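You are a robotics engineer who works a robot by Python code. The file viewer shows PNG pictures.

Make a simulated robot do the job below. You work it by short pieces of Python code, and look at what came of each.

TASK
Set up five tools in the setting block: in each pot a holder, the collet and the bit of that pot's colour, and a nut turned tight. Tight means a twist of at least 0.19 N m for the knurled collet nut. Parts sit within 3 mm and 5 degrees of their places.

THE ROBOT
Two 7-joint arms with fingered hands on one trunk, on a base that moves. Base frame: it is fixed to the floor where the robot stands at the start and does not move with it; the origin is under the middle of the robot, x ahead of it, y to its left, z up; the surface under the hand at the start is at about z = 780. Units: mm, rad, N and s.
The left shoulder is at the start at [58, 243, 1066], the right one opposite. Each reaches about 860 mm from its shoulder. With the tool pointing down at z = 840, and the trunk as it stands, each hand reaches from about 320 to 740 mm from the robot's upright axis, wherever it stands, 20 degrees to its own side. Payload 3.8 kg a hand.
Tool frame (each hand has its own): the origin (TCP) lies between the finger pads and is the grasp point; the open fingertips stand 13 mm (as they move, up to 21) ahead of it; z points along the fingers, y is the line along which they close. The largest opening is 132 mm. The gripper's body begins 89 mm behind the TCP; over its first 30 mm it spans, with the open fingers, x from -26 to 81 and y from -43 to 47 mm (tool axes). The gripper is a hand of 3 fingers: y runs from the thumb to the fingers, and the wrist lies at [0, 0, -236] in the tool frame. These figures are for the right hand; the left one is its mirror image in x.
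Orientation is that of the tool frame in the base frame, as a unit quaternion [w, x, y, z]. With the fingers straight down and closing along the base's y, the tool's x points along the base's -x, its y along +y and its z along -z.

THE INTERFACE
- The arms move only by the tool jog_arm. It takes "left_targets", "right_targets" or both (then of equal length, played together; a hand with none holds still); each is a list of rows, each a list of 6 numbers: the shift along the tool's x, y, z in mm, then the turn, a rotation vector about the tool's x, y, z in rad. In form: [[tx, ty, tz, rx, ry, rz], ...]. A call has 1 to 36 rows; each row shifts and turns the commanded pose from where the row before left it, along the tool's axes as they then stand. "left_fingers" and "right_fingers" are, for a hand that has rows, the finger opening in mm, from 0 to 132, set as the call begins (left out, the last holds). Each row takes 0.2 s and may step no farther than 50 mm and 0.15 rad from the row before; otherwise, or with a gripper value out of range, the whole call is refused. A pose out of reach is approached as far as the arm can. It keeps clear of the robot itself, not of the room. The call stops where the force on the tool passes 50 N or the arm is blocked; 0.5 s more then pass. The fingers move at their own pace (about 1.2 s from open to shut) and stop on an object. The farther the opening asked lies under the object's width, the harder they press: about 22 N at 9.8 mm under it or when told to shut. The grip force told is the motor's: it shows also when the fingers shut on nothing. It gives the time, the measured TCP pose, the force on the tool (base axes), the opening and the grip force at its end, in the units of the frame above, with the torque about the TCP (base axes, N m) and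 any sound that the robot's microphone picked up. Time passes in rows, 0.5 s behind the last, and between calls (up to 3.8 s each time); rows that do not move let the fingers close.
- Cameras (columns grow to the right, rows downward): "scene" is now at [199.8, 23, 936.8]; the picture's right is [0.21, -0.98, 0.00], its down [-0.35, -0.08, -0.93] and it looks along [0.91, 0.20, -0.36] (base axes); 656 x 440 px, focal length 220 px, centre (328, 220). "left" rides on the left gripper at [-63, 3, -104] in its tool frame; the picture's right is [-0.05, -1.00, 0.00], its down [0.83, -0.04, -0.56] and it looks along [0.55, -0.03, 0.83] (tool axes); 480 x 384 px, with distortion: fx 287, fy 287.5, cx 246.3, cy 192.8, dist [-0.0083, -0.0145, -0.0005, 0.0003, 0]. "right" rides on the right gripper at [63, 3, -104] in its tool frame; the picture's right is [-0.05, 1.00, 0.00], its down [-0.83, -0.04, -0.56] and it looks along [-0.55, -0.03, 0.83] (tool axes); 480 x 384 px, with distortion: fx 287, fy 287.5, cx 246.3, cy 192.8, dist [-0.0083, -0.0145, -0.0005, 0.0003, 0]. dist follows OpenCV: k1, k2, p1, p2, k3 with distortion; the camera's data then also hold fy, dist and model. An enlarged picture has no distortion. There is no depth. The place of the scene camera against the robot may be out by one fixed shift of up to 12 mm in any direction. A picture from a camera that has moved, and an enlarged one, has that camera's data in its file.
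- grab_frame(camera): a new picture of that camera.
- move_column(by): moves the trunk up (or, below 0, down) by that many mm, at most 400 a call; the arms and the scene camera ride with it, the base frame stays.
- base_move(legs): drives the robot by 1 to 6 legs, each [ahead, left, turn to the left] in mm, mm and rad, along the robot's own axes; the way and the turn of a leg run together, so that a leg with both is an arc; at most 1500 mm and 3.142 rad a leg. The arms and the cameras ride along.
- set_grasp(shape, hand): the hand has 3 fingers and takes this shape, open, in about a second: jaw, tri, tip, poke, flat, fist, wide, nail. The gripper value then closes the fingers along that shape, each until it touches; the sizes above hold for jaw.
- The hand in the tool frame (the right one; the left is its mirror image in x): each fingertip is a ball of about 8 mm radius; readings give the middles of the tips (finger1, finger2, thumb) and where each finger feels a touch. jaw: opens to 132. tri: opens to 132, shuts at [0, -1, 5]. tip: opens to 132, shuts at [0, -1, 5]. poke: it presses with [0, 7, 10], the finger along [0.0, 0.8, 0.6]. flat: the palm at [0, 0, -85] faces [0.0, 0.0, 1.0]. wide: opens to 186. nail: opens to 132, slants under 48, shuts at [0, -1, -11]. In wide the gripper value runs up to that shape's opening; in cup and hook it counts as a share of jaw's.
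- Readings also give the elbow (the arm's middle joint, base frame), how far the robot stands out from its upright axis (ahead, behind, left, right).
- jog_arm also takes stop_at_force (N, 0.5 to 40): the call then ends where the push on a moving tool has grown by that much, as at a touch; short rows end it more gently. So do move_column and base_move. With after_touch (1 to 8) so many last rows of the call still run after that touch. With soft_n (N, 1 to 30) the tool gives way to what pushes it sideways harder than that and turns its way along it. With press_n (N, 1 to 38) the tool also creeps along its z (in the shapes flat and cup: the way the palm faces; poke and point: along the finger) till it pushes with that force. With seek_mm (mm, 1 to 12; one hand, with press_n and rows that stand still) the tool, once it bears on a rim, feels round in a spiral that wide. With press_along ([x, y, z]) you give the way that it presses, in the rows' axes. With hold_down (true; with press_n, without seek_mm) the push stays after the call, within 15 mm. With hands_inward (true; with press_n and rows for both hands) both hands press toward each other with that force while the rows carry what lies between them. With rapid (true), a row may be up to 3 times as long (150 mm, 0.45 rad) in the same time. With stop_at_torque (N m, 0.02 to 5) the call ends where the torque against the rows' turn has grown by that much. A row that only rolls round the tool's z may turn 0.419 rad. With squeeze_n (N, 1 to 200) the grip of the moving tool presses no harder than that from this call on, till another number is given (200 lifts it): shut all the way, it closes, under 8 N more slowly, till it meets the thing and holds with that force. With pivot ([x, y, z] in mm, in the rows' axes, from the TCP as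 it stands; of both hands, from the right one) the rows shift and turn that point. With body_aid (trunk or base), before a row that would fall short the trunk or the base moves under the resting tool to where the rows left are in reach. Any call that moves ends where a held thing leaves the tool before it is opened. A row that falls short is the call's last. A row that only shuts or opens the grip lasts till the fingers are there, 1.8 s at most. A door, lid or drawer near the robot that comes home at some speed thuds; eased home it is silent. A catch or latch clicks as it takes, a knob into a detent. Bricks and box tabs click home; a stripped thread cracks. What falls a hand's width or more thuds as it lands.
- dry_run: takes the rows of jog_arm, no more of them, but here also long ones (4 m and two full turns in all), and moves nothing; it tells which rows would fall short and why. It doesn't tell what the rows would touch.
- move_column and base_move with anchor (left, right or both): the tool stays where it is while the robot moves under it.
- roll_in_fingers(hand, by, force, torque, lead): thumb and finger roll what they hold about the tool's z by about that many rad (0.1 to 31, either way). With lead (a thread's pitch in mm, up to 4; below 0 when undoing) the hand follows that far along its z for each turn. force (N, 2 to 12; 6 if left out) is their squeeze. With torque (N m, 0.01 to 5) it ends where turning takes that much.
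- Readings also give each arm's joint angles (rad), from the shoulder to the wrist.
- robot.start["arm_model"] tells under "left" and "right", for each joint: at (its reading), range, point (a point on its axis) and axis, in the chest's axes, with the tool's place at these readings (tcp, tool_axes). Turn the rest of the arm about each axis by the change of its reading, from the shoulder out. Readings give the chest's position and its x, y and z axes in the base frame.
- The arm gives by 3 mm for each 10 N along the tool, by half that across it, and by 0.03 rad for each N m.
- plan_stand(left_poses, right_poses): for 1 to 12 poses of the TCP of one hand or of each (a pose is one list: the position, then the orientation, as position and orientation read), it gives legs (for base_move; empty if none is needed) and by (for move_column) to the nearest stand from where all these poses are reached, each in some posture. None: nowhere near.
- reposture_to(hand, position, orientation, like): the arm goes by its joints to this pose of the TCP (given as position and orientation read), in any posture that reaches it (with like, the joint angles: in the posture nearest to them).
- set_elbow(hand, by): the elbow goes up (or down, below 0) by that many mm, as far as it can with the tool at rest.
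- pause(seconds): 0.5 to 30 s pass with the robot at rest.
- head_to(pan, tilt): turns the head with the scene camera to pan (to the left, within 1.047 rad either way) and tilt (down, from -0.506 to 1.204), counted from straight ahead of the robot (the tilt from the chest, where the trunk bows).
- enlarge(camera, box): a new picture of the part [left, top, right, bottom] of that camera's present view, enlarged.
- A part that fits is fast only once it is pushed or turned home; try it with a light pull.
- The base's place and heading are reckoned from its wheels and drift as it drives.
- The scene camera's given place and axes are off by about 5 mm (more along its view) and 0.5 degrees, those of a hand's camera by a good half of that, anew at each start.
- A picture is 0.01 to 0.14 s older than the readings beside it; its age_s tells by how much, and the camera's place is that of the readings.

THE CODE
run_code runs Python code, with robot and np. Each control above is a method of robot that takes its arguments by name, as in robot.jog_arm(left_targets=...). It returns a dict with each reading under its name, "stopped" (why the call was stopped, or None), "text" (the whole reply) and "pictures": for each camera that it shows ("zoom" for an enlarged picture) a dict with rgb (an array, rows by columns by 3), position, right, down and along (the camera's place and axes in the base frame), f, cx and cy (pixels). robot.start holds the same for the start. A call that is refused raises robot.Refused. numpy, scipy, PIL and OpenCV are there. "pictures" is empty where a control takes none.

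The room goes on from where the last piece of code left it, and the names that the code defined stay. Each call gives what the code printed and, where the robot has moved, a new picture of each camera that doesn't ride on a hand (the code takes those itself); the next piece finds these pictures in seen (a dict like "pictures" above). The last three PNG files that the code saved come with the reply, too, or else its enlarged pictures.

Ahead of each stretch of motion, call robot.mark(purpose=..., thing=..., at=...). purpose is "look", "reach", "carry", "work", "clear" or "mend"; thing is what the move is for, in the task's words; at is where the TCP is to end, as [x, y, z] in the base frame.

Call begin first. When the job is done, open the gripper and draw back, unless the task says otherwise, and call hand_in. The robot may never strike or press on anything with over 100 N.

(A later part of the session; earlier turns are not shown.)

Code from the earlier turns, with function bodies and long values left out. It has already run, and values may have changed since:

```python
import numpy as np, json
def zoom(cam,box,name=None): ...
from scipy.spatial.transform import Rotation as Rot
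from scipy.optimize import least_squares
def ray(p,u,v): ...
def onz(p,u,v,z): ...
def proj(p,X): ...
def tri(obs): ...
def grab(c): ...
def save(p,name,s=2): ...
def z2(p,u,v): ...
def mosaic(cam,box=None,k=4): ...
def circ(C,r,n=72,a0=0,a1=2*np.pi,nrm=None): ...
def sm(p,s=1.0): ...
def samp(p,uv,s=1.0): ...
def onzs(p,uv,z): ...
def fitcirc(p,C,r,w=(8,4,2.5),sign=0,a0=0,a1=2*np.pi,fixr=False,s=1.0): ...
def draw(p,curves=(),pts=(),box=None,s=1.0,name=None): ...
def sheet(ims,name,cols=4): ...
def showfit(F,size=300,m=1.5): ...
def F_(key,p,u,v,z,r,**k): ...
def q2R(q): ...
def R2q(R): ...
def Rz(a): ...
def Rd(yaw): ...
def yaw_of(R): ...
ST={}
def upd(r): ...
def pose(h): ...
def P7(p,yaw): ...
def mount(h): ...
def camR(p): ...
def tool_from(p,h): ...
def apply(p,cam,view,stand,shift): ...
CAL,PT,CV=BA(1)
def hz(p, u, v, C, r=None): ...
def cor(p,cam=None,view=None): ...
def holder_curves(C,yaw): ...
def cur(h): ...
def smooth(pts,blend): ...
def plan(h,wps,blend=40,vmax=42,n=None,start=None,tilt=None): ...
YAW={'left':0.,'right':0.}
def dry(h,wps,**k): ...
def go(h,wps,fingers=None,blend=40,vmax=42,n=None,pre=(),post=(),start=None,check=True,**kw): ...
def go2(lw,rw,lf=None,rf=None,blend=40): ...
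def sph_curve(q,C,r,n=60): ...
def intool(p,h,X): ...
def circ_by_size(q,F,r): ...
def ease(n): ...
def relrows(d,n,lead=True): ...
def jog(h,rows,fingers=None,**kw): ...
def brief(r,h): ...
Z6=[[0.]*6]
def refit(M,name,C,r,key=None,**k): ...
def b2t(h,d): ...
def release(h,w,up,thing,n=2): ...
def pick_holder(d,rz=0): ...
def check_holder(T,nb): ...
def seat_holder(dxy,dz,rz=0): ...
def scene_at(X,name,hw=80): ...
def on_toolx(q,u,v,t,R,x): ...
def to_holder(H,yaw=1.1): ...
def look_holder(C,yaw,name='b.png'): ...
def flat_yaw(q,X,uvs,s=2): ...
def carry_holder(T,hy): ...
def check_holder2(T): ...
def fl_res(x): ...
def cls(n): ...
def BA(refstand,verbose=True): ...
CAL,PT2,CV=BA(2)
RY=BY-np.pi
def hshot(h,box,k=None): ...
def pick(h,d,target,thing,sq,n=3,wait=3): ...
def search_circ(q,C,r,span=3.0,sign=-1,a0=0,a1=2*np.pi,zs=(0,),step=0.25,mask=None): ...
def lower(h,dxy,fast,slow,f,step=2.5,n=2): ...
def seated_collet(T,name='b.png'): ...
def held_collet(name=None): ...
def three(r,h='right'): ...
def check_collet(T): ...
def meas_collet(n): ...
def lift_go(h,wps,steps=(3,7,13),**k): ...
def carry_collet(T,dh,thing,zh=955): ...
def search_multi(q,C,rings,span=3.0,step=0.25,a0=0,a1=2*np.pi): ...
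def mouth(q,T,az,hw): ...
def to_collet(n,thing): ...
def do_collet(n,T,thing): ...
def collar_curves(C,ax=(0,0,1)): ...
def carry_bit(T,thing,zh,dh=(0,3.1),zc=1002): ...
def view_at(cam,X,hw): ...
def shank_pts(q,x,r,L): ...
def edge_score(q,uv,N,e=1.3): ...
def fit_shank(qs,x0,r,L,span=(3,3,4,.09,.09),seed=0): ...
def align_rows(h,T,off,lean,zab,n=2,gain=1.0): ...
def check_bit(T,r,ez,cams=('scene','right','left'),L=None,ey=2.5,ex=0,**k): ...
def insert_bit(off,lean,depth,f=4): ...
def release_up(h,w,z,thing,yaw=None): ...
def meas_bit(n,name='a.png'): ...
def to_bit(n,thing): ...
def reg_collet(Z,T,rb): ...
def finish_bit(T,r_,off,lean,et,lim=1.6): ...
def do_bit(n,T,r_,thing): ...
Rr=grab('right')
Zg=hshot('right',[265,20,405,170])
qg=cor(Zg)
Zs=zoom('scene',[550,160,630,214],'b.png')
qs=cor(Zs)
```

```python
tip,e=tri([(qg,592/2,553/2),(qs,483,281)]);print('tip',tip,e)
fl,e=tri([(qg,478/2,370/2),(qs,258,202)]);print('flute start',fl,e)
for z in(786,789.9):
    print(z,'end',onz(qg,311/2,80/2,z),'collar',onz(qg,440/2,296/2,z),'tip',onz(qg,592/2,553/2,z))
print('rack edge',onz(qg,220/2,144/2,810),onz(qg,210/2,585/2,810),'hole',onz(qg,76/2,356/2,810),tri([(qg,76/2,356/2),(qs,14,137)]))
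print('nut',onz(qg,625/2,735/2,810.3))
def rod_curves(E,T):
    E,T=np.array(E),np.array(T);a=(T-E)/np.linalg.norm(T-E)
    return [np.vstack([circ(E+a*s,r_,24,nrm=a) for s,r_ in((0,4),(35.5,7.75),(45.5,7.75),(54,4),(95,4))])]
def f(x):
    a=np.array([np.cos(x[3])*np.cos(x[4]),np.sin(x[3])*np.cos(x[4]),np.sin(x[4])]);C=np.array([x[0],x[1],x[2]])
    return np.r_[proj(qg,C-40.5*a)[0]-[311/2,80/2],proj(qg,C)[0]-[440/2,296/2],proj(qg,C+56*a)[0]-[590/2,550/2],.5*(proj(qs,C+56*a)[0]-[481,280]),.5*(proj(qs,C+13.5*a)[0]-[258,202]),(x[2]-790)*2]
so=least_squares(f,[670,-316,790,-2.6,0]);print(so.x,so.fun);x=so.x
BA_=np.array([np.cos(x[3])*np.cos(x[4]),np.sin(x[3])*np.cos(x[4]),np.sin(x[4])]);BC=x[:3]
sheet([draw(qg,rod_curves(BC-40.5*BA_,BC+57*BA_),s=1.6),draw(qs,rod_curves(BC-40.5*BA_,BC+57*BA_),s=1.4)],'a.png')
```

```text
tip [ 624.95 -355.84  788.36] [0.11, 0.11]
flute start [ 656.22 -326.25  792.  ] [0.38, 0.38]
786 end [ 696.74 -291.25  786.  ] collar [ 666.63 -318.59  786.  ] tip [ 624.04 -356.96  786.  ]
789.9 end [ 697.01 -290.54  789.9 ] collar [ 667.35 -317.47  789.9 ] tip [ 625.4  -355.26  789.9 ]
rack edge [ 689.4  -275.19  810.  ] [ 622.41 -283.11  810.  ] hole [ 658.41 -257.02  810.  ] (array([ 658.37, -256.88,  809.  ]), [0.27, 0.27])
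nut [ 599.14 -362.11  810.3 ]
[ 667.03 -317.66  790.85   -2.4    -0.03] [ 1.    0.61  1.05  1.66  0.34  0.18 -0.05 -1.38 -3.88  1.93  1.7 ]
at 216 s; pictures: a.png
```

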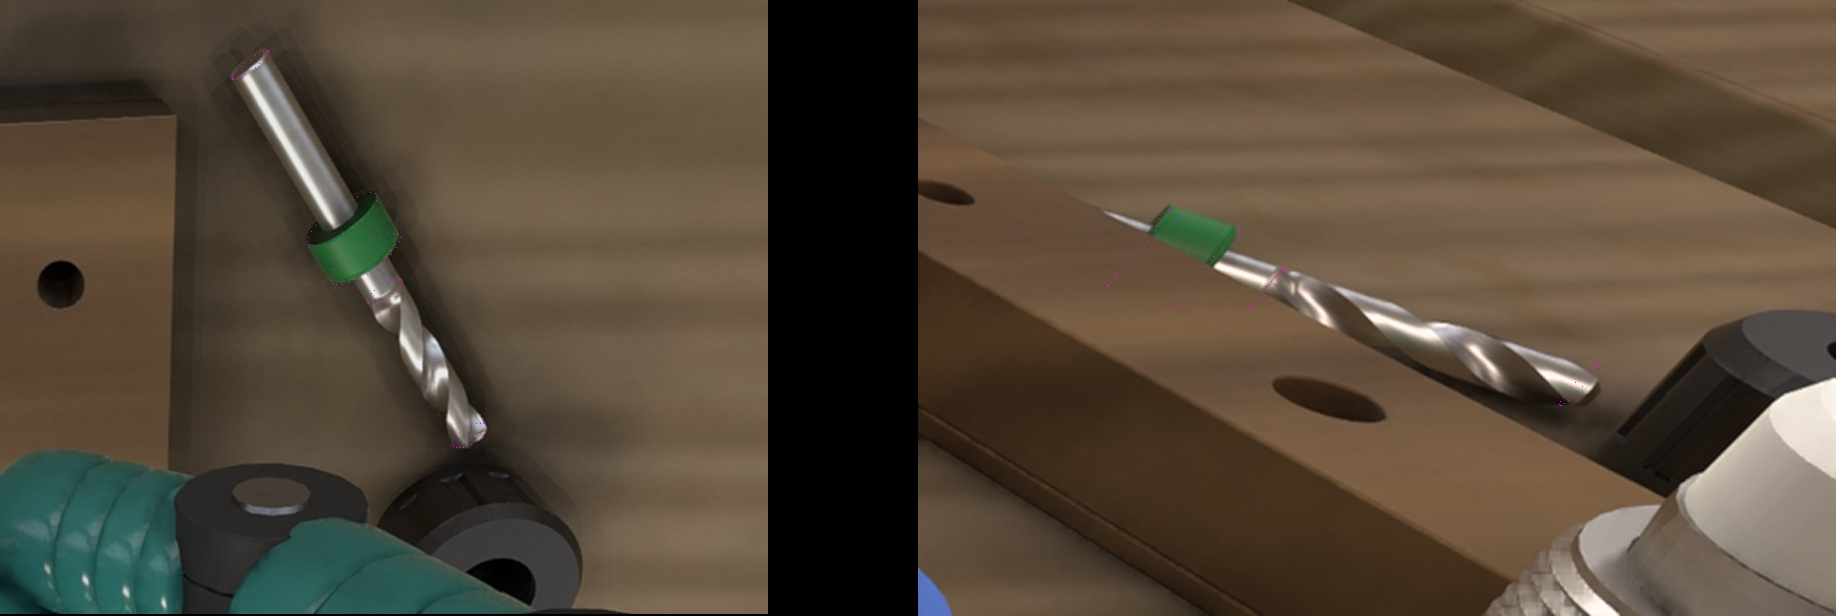

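```python
def WP(p,yaw,pitch=0):
    y=np.array([-np.sin(yaw),np.cos(yaw)]);return [p[0],p[1],p[2],yaw,pitch*y[0],pitch*y[1]]
_plan0=plan
def plan(h,wps,blend=40,vmax=42,n=None,start=None):
    start=start or cur(h)
    rows,X=_plan0(h,wps,blend=blend,vmax=vmax,n=n,start=start)
    while n is None and (np.linalg.norm(np.array(rows)[:,3:],axis=1).max()>0.148 or np.linalg.norm(np.array(rows)[:,:3],axis=1).max()>49.5):
        rows,X=_plan0(h,wps,blend=blend,vmax=vmax,n=len(rows)+1,start=start)
    return rows,X
def dry_long(h,wps,step=0.3):
    rows,X=_plan0(h,wps,blend=5,n=35);d=robot.dry_run(**{h+'_targets':rows})['text'];print(d[:520]);return X
G=BC+BA_*27;print(G)
for name,y0,y1,pt in(('cam up along row',-5.54,-1.455,np.pi/2),('cam up diagonal',-5.54,-1.95,np.pi/2),('cam up other way',-5.54,-7.74,np.pi/2),('cam down',-2.40,-5.21,-np.pi/2)):
    print('==',name)
    X=dry_long('right',[WP([G[0],G[1],860],y0),WP([G[0],G[1],786],y0),WP([G[0],G[1],920],y0),WP([500,-150,1010],y1),WP([420,-20,1030],y1,pt),WP([368,144,1020],y1,pt),WP([368,144,964],y1,pt)])
    print(np.round(X[::5,[0,1,2,3]],1).tolist())
```

```text
[ 647.05 -335.79  789.97]
== cam up along row
every row is in reach
right fingertips at the last pose, as now bent (base frame): [[371.0, 149.0, 976.0], [371.0, 148.0, 952.0], [363.0, 146.0, 964.0]]
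[[654.5, -255.0, 935.8, -3.2], [650.1, -302.5, 891.2, -4.6], [647.0, -335.8, 851.6, -5.5], [603.9, -281.3, 946.4, -4.3], [553.4, -217.5, 977.3, -2.9], [502.9, -153.6, 1008.2, -1.5], [431.3, -38.4, 1027.2, -1.5]]
== cam up diagonal
right hand would fall short: row 33, 34 (row 33: joint 4 at its end (1 is at the shoulder); short by 19.0 mm and 0.0 rad; another posture of the arm reaches the last pose; with body_aid the robot looks for a place from which the rows are in reach)
right fingertips at the last pose, as now bent (base frame): [[372.0, 147.0, 976.0], [372.0, 147.0, 952.0], [364.0, 149.0, 963.0]]
[[654.5, -254.8, 936.0, -3.1], [650.4, -299.8, 893.8, -4.5], [647.0, -335.8, 804.1, -5.5], [607.3, -285.5, 944.4, -4.6], [552.7, -216.6, 977.7, -3.2], [496.6, -144.5, 1010.8, -2.0], [428.8, -34.4, 1027.8, -2.0]]
== cam up other way
right hand would fall short: row 22, 23, 24, 25, 26, 27, 28, 29 (row 22: joint 7 at its end (1 is at the shoulder); short by 13.0 mm and 0.105 rad; another posture of the arm reaches the last pose; with body_aid the robot looks for a place from which the rows are in reach)
right fingertips at the last pose, as now bent (base frame): [[371.0, 149.0, 975.0], [371.0, 148.0, 951.0], [363.0, 146.0, 963.0]]
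[[654.6, -254.2, 936.6, -3.1], [651.1, -292.2, 900.9, -4.3], [647.5, -330.3, 865.1, -5.4], [624.5, -307.3, 933.8, -5.9], [549.2, -212.2, 979.9, -7.0], [479.2, -116.3, 1015.2, -7.7], [421.8, -22.9, 1029.5, -7.7]]
== cam down
right hand would fall short: row 32, 33, 34, 35 (row 32: joint 3, 4 at its end (1 is at the shoulder); short by 40.0 mm and 0.0 rad; another posture of the arm reaches the last pose; with body_aid the robot looks for a place from which the rows are in reach)
right fingertips at the last pose, as now bent (base frame): [[367.0, 150.0, 952.0], [367.0, 149.0, 976.0], [373.0, 144.0, 964.0]]
[[653.8, -262.5, 928.8, -2.9], [647.0, -335.8, 844.3, -2.4], [610.1, -289.2, 942.6, -3.1], [561.1, -227.2, 972.6, -4.0], [512.1, -165.3, 1002.6, -5.0], [463.1, -90.0, 1019.2, -5.2], [410.5, 10.1, 1028.2, -5.2]]
at 216 s; pictures: scene
```

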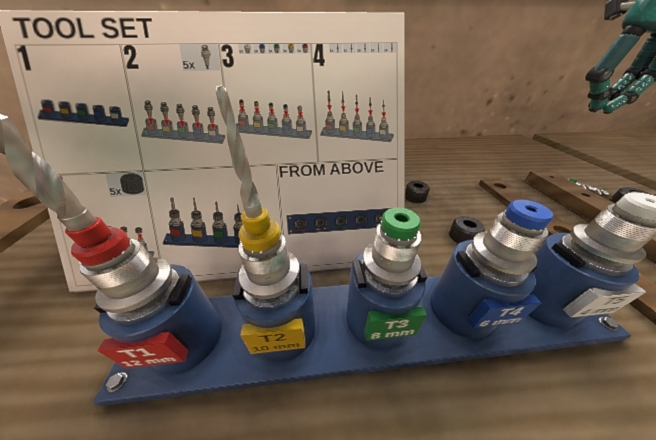

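```python
YB=-2.40-np.pi
G=BC+BA_*28
X=dry_long('right',[WP([G[0],G[1],860],YB),WP([G[0],G[1],920],YB),WP([500,-150,1010],-1.05),WP([440,0,1030],-1.05,np.pi/2),WP([368,144,1020],-1.05,np.pi/2),WP([368,144,962],-1.05,np.pi/2)])
robot.mark(purpose='mend',thing='green bit',at=[G[0],G[1],785])
r=upd(robot.set_grasp(shape='nail',hand='right'))
go('right',[[G[0]+2,G[1]+10,900,YB+.5],[G[0],G[1],828,YB]],fingers=20,blend=30)
print(ST['right_fingertips'],ST['right_joint angles'])
Rr=grab('right');save(Rr,'b.png')
Zs=zoom('scene',[530,120,656,205],'a.png');Zs.update(cam='scene',stand=2)
```

```text
every row is in reach
right fingertips at the last pose, as now bent (base frame): [[369.0, 150.0, 974.0], [369.0, 149.0, 950.0], [363.0, 144.0, 962.0]]
right t 221.8 pos [ 646.6 -335.8  827.2] yaw 0.741 lean [-0.001, 0.002] F [-0.8, -1.0, 0.0] M [0.0, 0.04, 0.03] w 20.6 gf 0.0 stopped None
[[12.1, 17.4, -11.3], [-11.6, 17.6, -11.1], [-0.1, -19.9, -11.2]] [0.918, 1.388, -1.021, 0.892, -1.419, 1.279, 0.813]
at 222 s; pictures: scene, b.png, a.png
```

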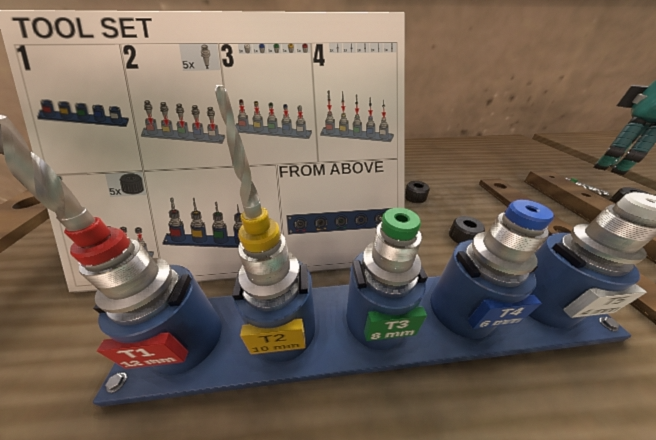

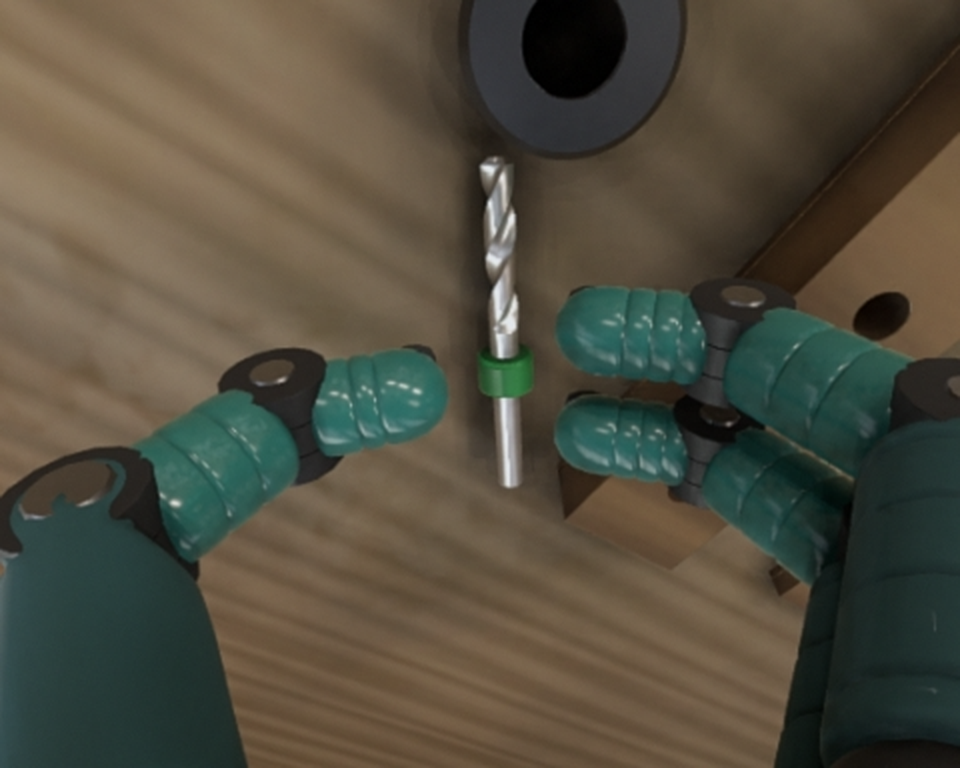

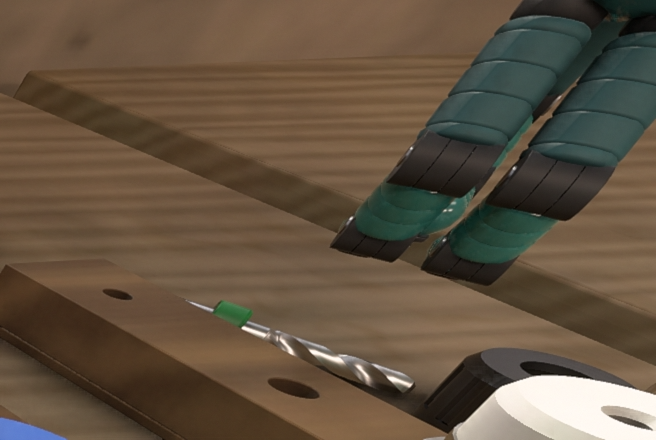

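```python
qr=cor(dict(Rr,stand=2),'right');t,R=tool_from(Rr,'right')
for nm,uv,x in(('f1 dist',(743,296),20),('f2 dist',(716,416),-4),('f1 mid',(975,385),21),('th dist',(272,373),9),('th mid',(68,487),10)): print(nm,on_toolx(qr,uv[0]/2,uv[1]/2,t,R,x))
Zg=hshot('right',[190,60,340,260]);qg=cor(Zg)
it=lambda X:R.T@(np.array(X)-t)
for nm,uv,z in(('collar',(506,371),790),('end',(510,484),792.5),('tip',(493,160),786.5),('rack corner top',(567,518),810),('rack edge top',(790,295),810),('rack edge top2',(958,90),810),('rack corner bottom',(559,462),782),('rack edge bottom',(958,42),782),('nut',(574,42),810.3)):
    X=onz(qr,uv[0]/2,uv[1]/2,z);print(nm,X,it(X))
save(Zg,'a.png',2)
```

```text
f1 dist [ 20.    39.69 -19.23]
f2 dist [ -4.    39.27 -19.28]
f1 mid [ 21.    56.87 -47.79]
th dist [  9.   -40.18 -18.7 ]
th mid [ 10.   -58.86 -47.53]
collar [ 668.19 -314.61  790.  ] [-28.27   0.68  37.54]
end [ 699.73 -286.19  792.5 ] [-70.74   0.32  35.15]
tip [ 626.06 -354.38  786.5 ] [29.67 -0.16 40.89]
rack corner top [ 686.95 -275.06  810.  ] [-68.88  17.16  17.65]
rack edge top [ 601.16 -286.09  810.  ] [ 1.82 67.01 17.47]
rack edge top2 [ 554.8  -297.59  810.  ] [43.75 89.86 17.37]
rack corner bottom [ 688.6 -273.2  782. ] [-71.28  17.41  45.65]
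rack edge bottom [ 539.07 -289.31  782.  ] [ 49.83 106.59  45.35]
nut [ 596.8  -359.46  810.3 ] [54.61 15.87 17.03]
at 222 s; pictures: a.png
```

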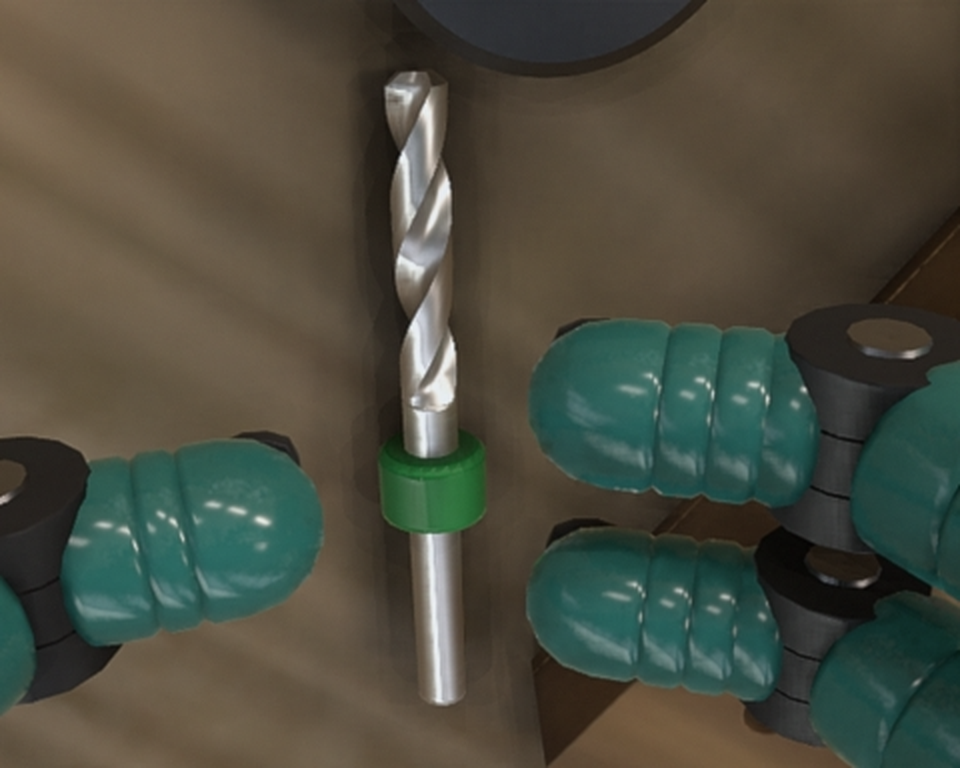

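```python
robot.mark(purpose='mend',thing='green bit',at=[645,-338,779])
jog('right',relrows([4,-1.5,28],3),fingers=17)
Zg=hshot('right',[170,80,370,280]);save(Zg,'a.png',2);qg=cor(Zg);t,R=tool_from(Zg,'right')
print(ST['right_fingertips'])
```

```text
right t 222.8 pos [ 643.9 -339.6  799.3] yaw 0.743 lean [0.001, 0.003] F [-0.3, 0.3, -1.1] M [0.02, -0.02, -0.01] w 17.9 gf 0.0 stopped None
[[12.2, 16.0, -11.7], [-12.1, 15.6, -10.8], [0.1, -18.3, -11.8]]
at 223 s; pictures: scene, a.png
```

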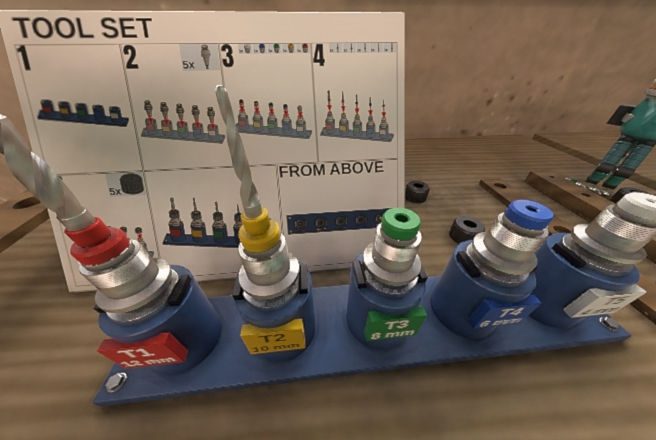

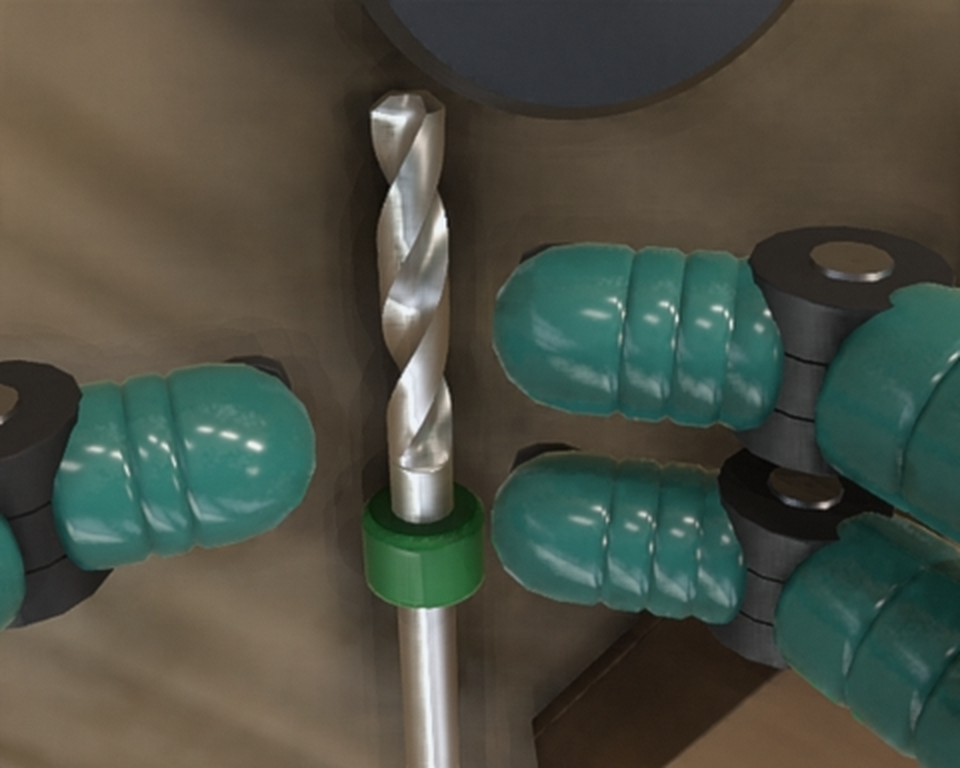

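```python
print(R.T@(onz(qg,425/2,555/2,790)-t),R.T@(onz(qg,408/2,105/2,786.5)-t))
r=jog('right',[[0,-0.5,4,0,0,0]]+[[0,0,4,0,0,0]]*3+[[0,0,2,0,0,0]]*5,stop_at_force=3)
Zg=hshot('right',[170,100,370,300]);save(Zg,'a.png',2)
Zs=zoom('scene',[550,140,656,211],'b.png')
```

```text
[-34.26   1.39   9.42] [25.14  1.64 12.91]
right t 225.2 pos [ 645.4 -339.8  776.8] yaw 0.743 lean [0.001, 0.003] F [0.1, 0.7, 0.9] M [0.03, -0.03, 0.01] w 16.8 gf 0.1 stopped stopped in row 9 (right hand): the force on the tool changed by as much as was asked; the commanded pose now lies on the row's line, as far along as the tool got
   | stopped in row 9 (right hand): the force on the tool changed by as much as was asked; the commanded pose now lies on the row's line, as far along as the tool got
at 225 s; pictures: scene, a.png, b.png
```

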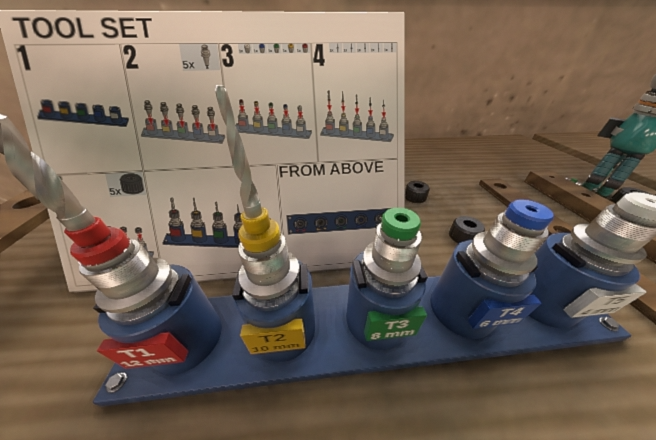

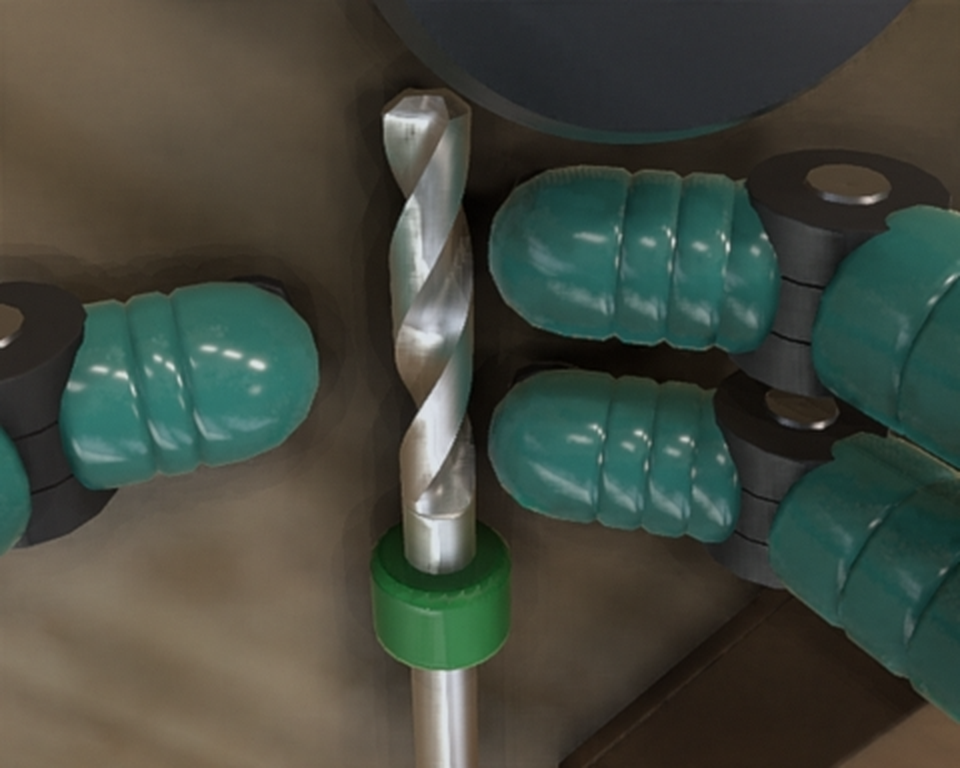

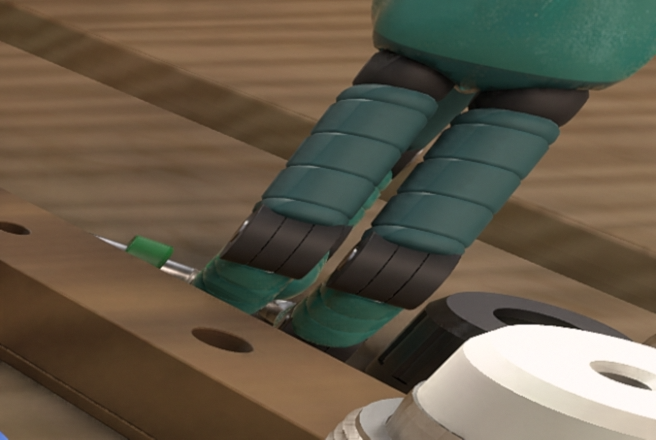

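```python
r=jog('right',Z6*6,fingers=0,squeeze_n=6,press_n=3)
print(r['right_fingertips'])
Zg=hshot('right',[170,100,370,300]);save(Zg,'a.png',2)
```

```text
right t 226.9 pos [ 645.  -340.   776.1] yaw 0.743 lean [0.0, 0.004] F [-0.8, 0.3, 3.0] M [0.02, 0.02, -0.01] w 4.9 gf 6.6 stopped None
   | right_touch: [[11.1, 5.7, -7.0], [-11.1, 3.7, -9.8], [-0.6, -5.3, -11.0]]
[[11.4, 9.2, -11.1], [-12.0, 8.8, -11.4], [0.0, -12.2, -12.3]]
at 227 s; pictures: scene, a.png
```

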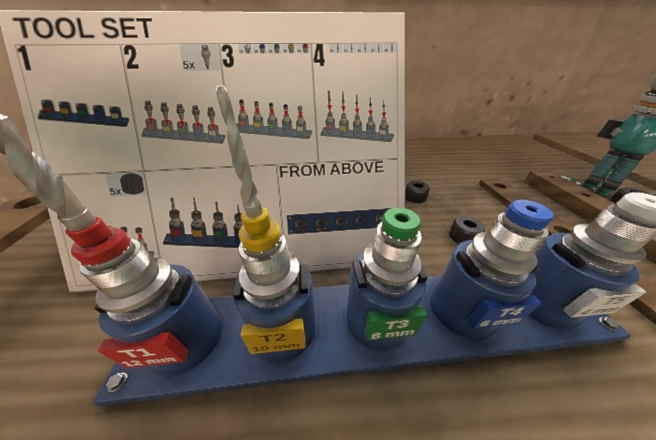

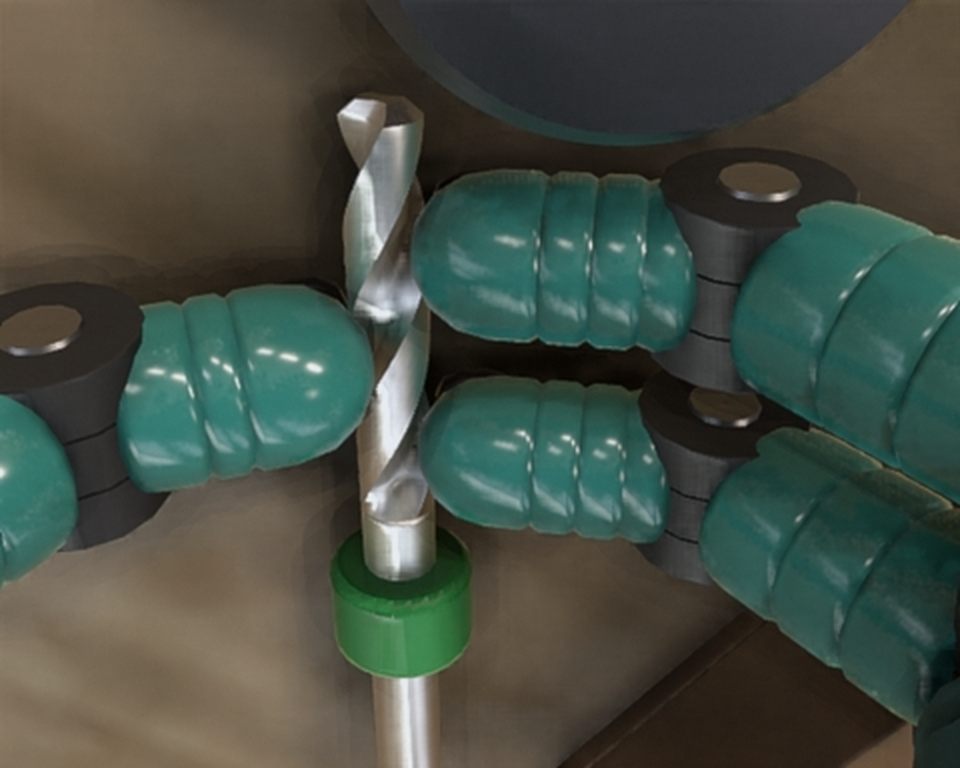

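```python
r=jog('right',[[0,0,-3,0,0,0],[0,0,-6,0,0,0],[0,0,-8,0,0,0],[0,0,-8,0,0,0]])
print(r['right_fingertips'])
Zg2=hshot('right',[170,100,370,300]);save(Zg2,'a.png',2)
Zs=zoom('scene',[550,130,656,201],'b.png')
```

```text
right t 228.2 pos [ 645.8 -339.   798.8] yaw 0.743 lean [-0.001, 0.002] F [-0.7, 0.2, -0.8] M [-0.02, 0.03, 0.01] w 4.1 gf 6.5 stopped None
   | right_touch: [[11.4, 3.3, -9.5], [-10.9, 2.5, -11.3], [0.0, -5.0, -10.1]]
[[11.4, 9.2, -11.1], [-12.0, 8.8, -11.4], [0.0, -12.2, -12.3]]
at 228 s; pictures: scene, a.png, b.png
```

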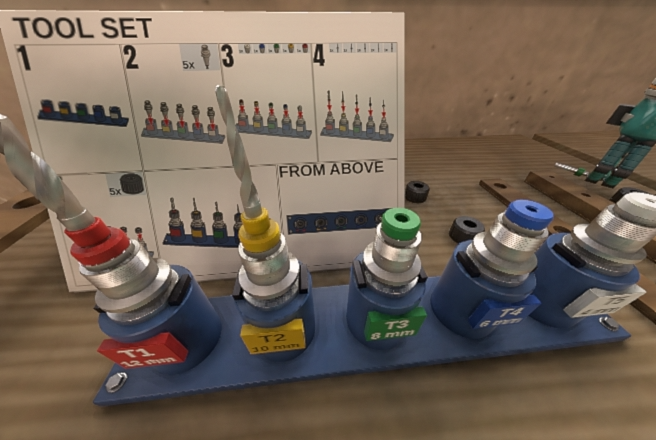

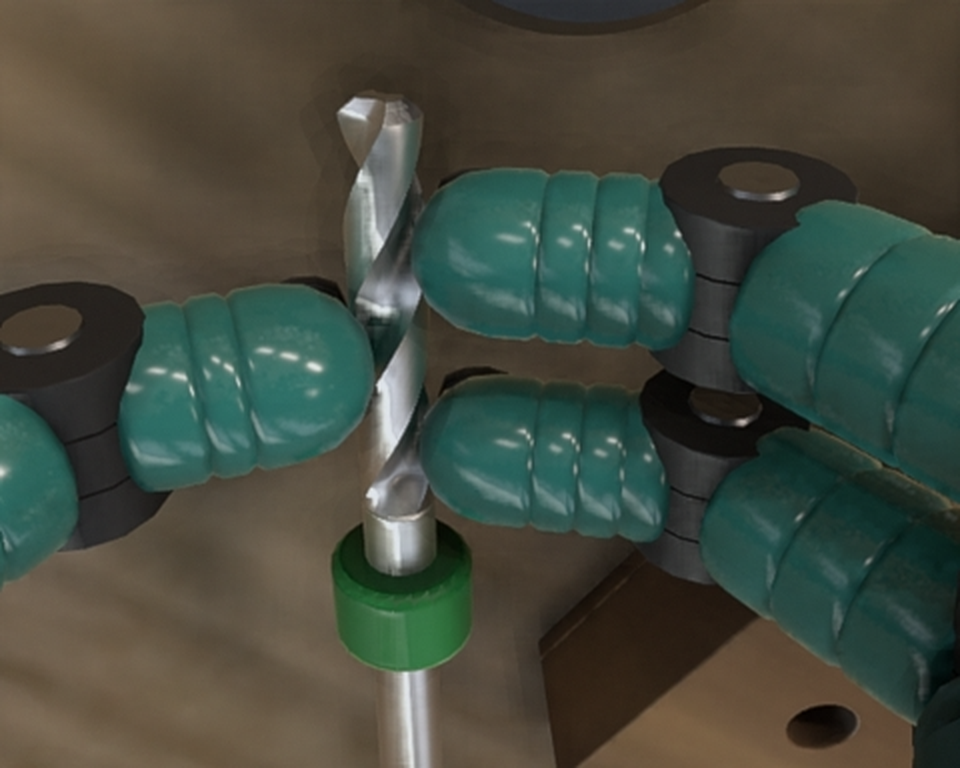

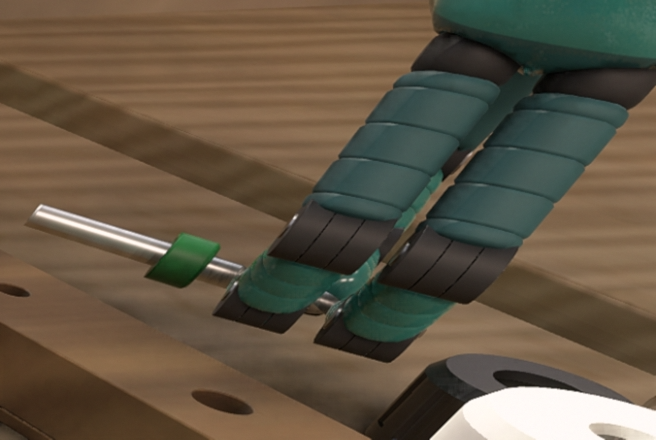

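```python
YE=-1.05;PE=np.pi/2+0.03
Re=Rd(YE)@Rot.from_rotvec([0,PE,0]).as_matrix()
Gh=PT['C3']+[0,0,16]-Re@np.array([-75.5,-1.2,-13]);print(Gh)
robot.mark(purpose='carry',thing='green bit',at=[Gh[0],Gh[1],968])
p0,_=cur('right')
r=go('right',[WP([p0[0]-5,p0[1]+5,900],YB+.45),WP([540,-200,985],-3.0)],blend=50,vmax=25)
assert r['stopped'] is None
Zg2=hshot('right',[170,100,370,300]);save(Zg2,'a.png',1.3)
r=go('right',[WP([480,-70,1035],-1.7,.7),WP([405,80,1035],YE,PE),WP([Gh[0],Gh[1],1030],YE,PE),WP(Gh,YE,PE)],blend=[50,30,8],vmax=28)
print(ST['right_elbow'],ST['right_joint angles'])
save(grab('right'),'b.png',1.6)
Zs=scene_at(PT['C3']+[0,0,50],'c.png',130)
```

```text
[ 363.55  153.61 1022.83]
right t 229.9 pos [ 636.6 -326.1  893.6] yaw 1.279 lean [0.004, -0.005] F [0.5, 0.0, 0.0] M [-0.02, 0.01, 0.03] w 0.2 gf 5.9 stopped stopped in row 7 (right hand): the held thing left the tool; the commanded pose is now the measured one
   | heard: thud
   | stopped in row 7 (right hand): the held thing left the tool; the commanded pose is now the measured one
Traceback (most recent call last):
  File "code94", line 8, in <module>
    assert r['stopped'] is None
           ^^^^^^^^^^^^^^^^^^^^
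AssertionError
at 230 s; pictures: scene
```

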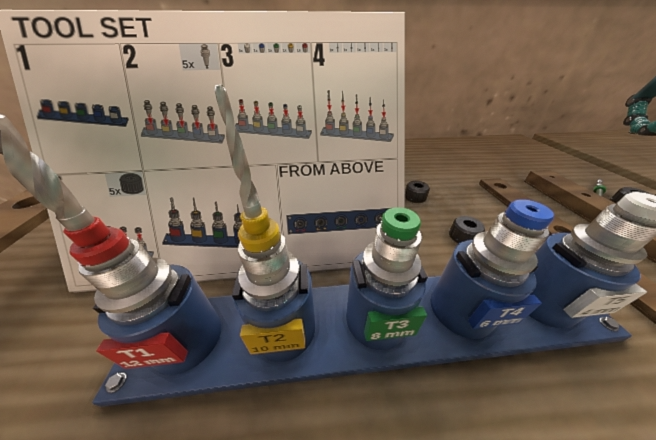

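```python
YAW['right']=1.279-2*np.pi
Zs=zoom('scene',[540,140,656,218],'a.png');Zs.update(cam='scene',stand=2)
Rr=grab('right');save(Rr,'b.png');print(ST['right_fingertips'])
```

```text
[[12.3, 5.4, -11.3], [-12.2, 4.5, -12.2], [1.0, -7.1, -13.1]]
at 230 s; pictures: a.png, b.png
```

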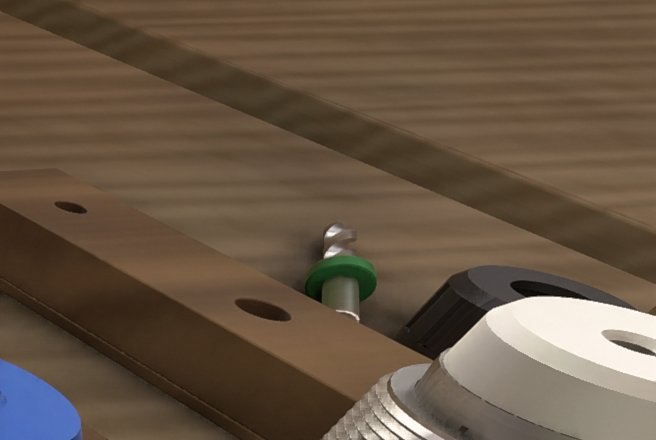

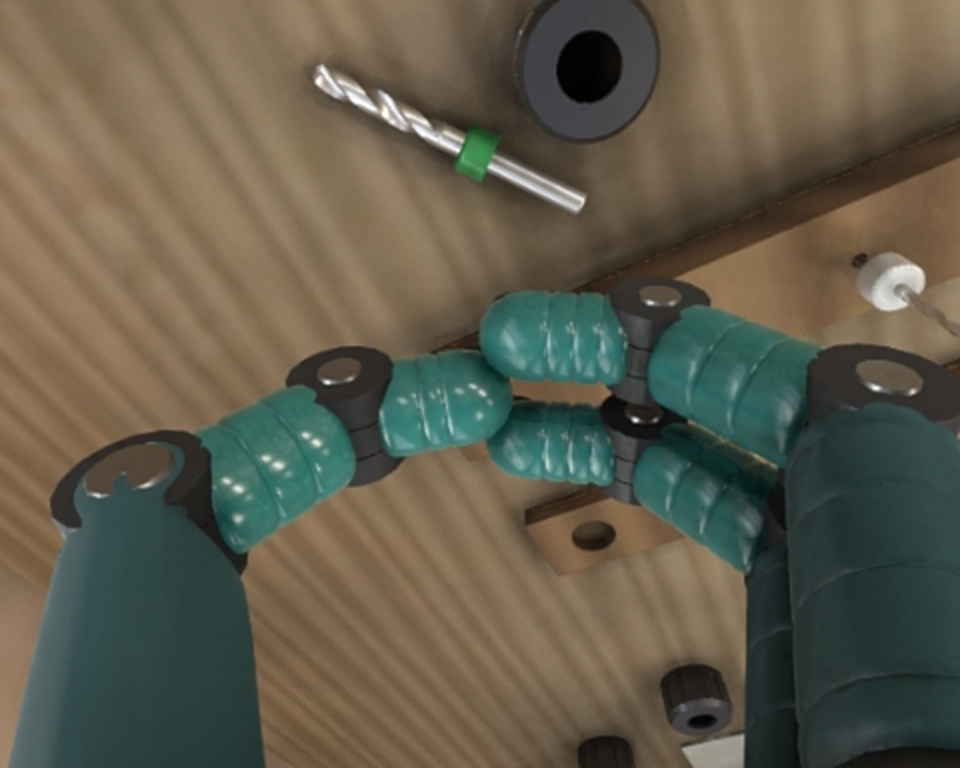

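```python
qr=cor(dict(Rr,stand=2),'right')
Zg=hshot('right',[145,0,345,130]);qg=cor(Zg);save(Zg,'a.png',2)
E_=onz(qr,581/2,203/2,792.5);C_=onz(qr,478/2,154/2,789.8);T_=onz(qr,317/2,74/2,786);N_=onz(qr,590/2,66/2,810.3)
print('end',E_,'collar',C_,'tip',T_,'nut',N_,np.linalg.norm(T_-E_))
a=(T_-E_)[:2];a/=np.linalg.norm(a);nn=np.array([-a[1],a[0]])
print('dir',a,np.arctan2(a[1],a[0]),'nut along/across',(N_-C_)[:2]@a,(N_-C_)[:2]@nn)
qs=cor(Zs);print('table edge',onz(qs,130,45,782),onz(qs,600,232,782),onz(qs,130,70,782),onz(qs,600,255,782))
print('edge R2',onz(CV['R2'],20,860,782),onz(CV['R2'],85,935,782),'R8',onz(dict(grab('right')),0,0,782))
```

```text
end [ 606.74 -316.11  792.5 ] collar [ 635.87 -343.58  789.8 ] tip [ 677.48 -384.43  786.  ] nut [ 594.82 -359.08  810.3 ] 98.56135096091023
dir [ 0.72 -0.69] -0.7680459915512488 nut along/across -18.75127796002275 -39.67453486767171
table edge [ 885.87 -481.98  782.  ] [ 690.48 -505.54  782.  ] [ 852.92 -455.24  782.  ] [ 672.62 -485.92  782.  ]
edge R2 [ 697.88 -478.61  782.  ] [ 762.9  -469.01  782.  ] R8 [ 762.41 -442.35  782.  ]
at 230 s; pictures: a.png
```

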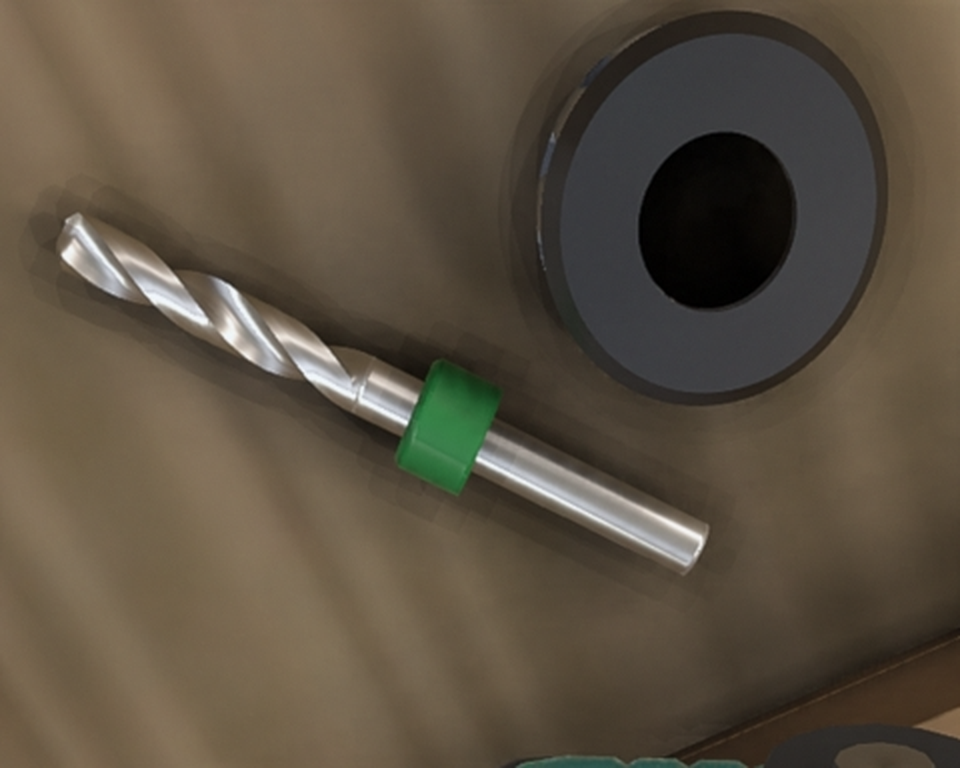

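```python
YN=-5.48
PT['n4']=np.array([595.2,-359.5,810.3]);GB=dict(C=C_,a=a)
robot.mark(purpose='mend',thing='nut beside the green bit',at=[595,-360,800])
G=PT['n4']-Rd(YN)@np.array([0,0.5,0])
go('right',[[G[0]+3,G[1]+2,865,YN+.1],[G[0],G[1],832,YN]],fingers=58,blend=25)
def meas_nut(n,h='right',name='a.png',span=5):
    Z=view_at(h,PT[n],60);q=cor(Z)
    C,s=search_multi(q,PT[n],[(9.4,0,1),(18.9,0,0)],span=span,step=.3);F=fitcirc(q,C,9.4,w=(2.5,2),sign=1)
    d=intool(Z,h,F['C']);d2=intool(Z,h,circ_by_size(q,F,9.4))
    print('nut',F['C'],F['C']-PT[n],'r %.2f score %.2f'%(F['r'],s),'in tool',d,d2);draw(q,[circ(F['C'],F['r'],40),circ(F['C'],18.9,40),circ(F['C']-[0,0,2],21,40)],s=1.3,name=name);return (d+d2)/2
d=meas_nut('n4');print(ST['right_fingertips']);save(grab('right'),'b.png',1.6)
```

```text
right t 231.7 pos [ 592.9 -360.2  832.3] yaw 0.795 lean [-0.003, 0.001] F [-0.4, 0.0, 0.1] M [0.0, -0.01, 0.0] w 57.6 gf 0.0 stopped None
nut [ 596.07 -359.59  810.3 ] [ 0.87 -0.09  0.  ] r 9.62 score 0.85 in tool [-1.14 -1.84 22.83] [ 0.29 -1.76 19.92]
[[12.1, 36.4, -4.0], [-11.4, 37.5, -4.3], [-0.1, -38.7, -5.0]]
at 232 s; pictures: scene, a.png, b.png
```

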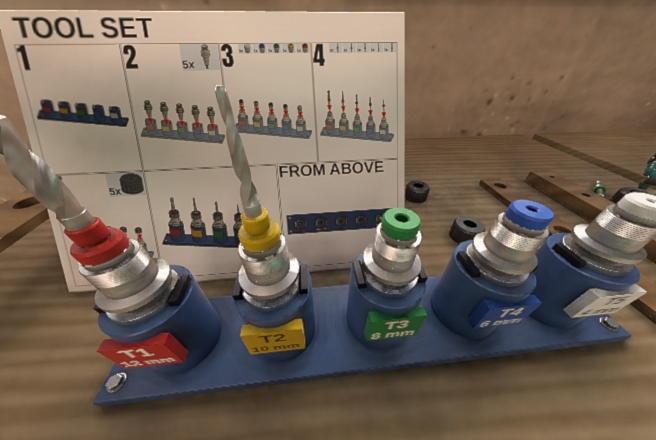

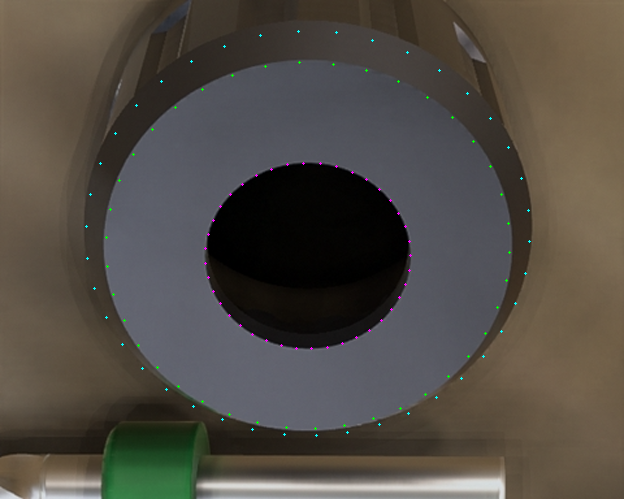

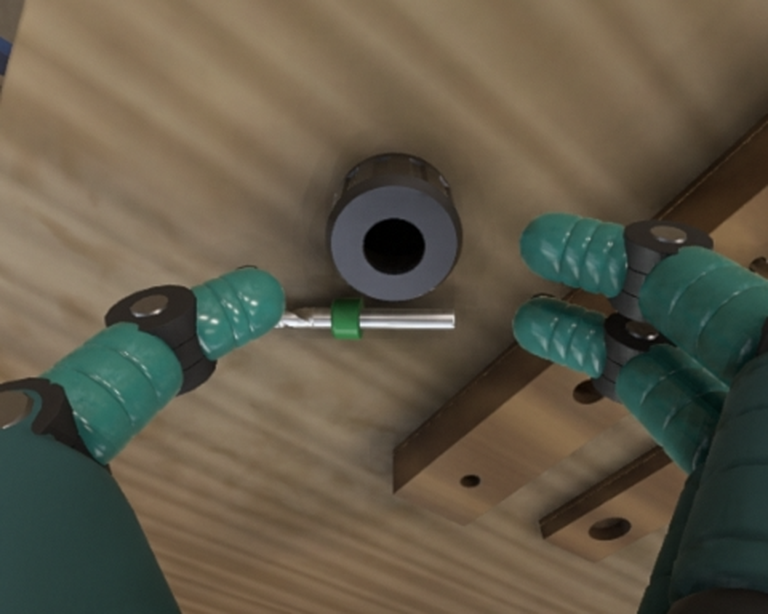

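```python
jog('right',relrows(d-np.array([0,0.5,-20.5]),3))
r=jog('right',Z6*5,fingers=0,squeeze_n=8);print(r['right_fingertips'])
Z=hshot('right',[150,110,350,300]);save(Z,'a.png',1.5)
```

```text
right t 232.8 pos [ 595.6 -362.7  791.7] yaw 0.797 lean [-0.001, 0.002] F [-1.2, -0.3, -0.3] M [-0.01, 0.01, 0.0] w 57.6 gf 0.1 stopped None
right t 235.3 pos [ 595.6 -362.7  791.7] yaw 0.797 lean [-0.001, 0.002] F [0.1, 1.1, 0.9] M [0.05, 0.02, -0.01] w 33.3 gf 5.9 stopped None
   | right_touch: [[9.7, 17.2, -11.3], [-9.3, 18.8, -10.7], [-0.8, -21.7, -12.3]]
[[12.3, 22.8, -11.3], [-12.1, 23.5, -10.7], [-1.1, -28.1, -11.7]]
at 235 s; pictures: scene, a.png
```

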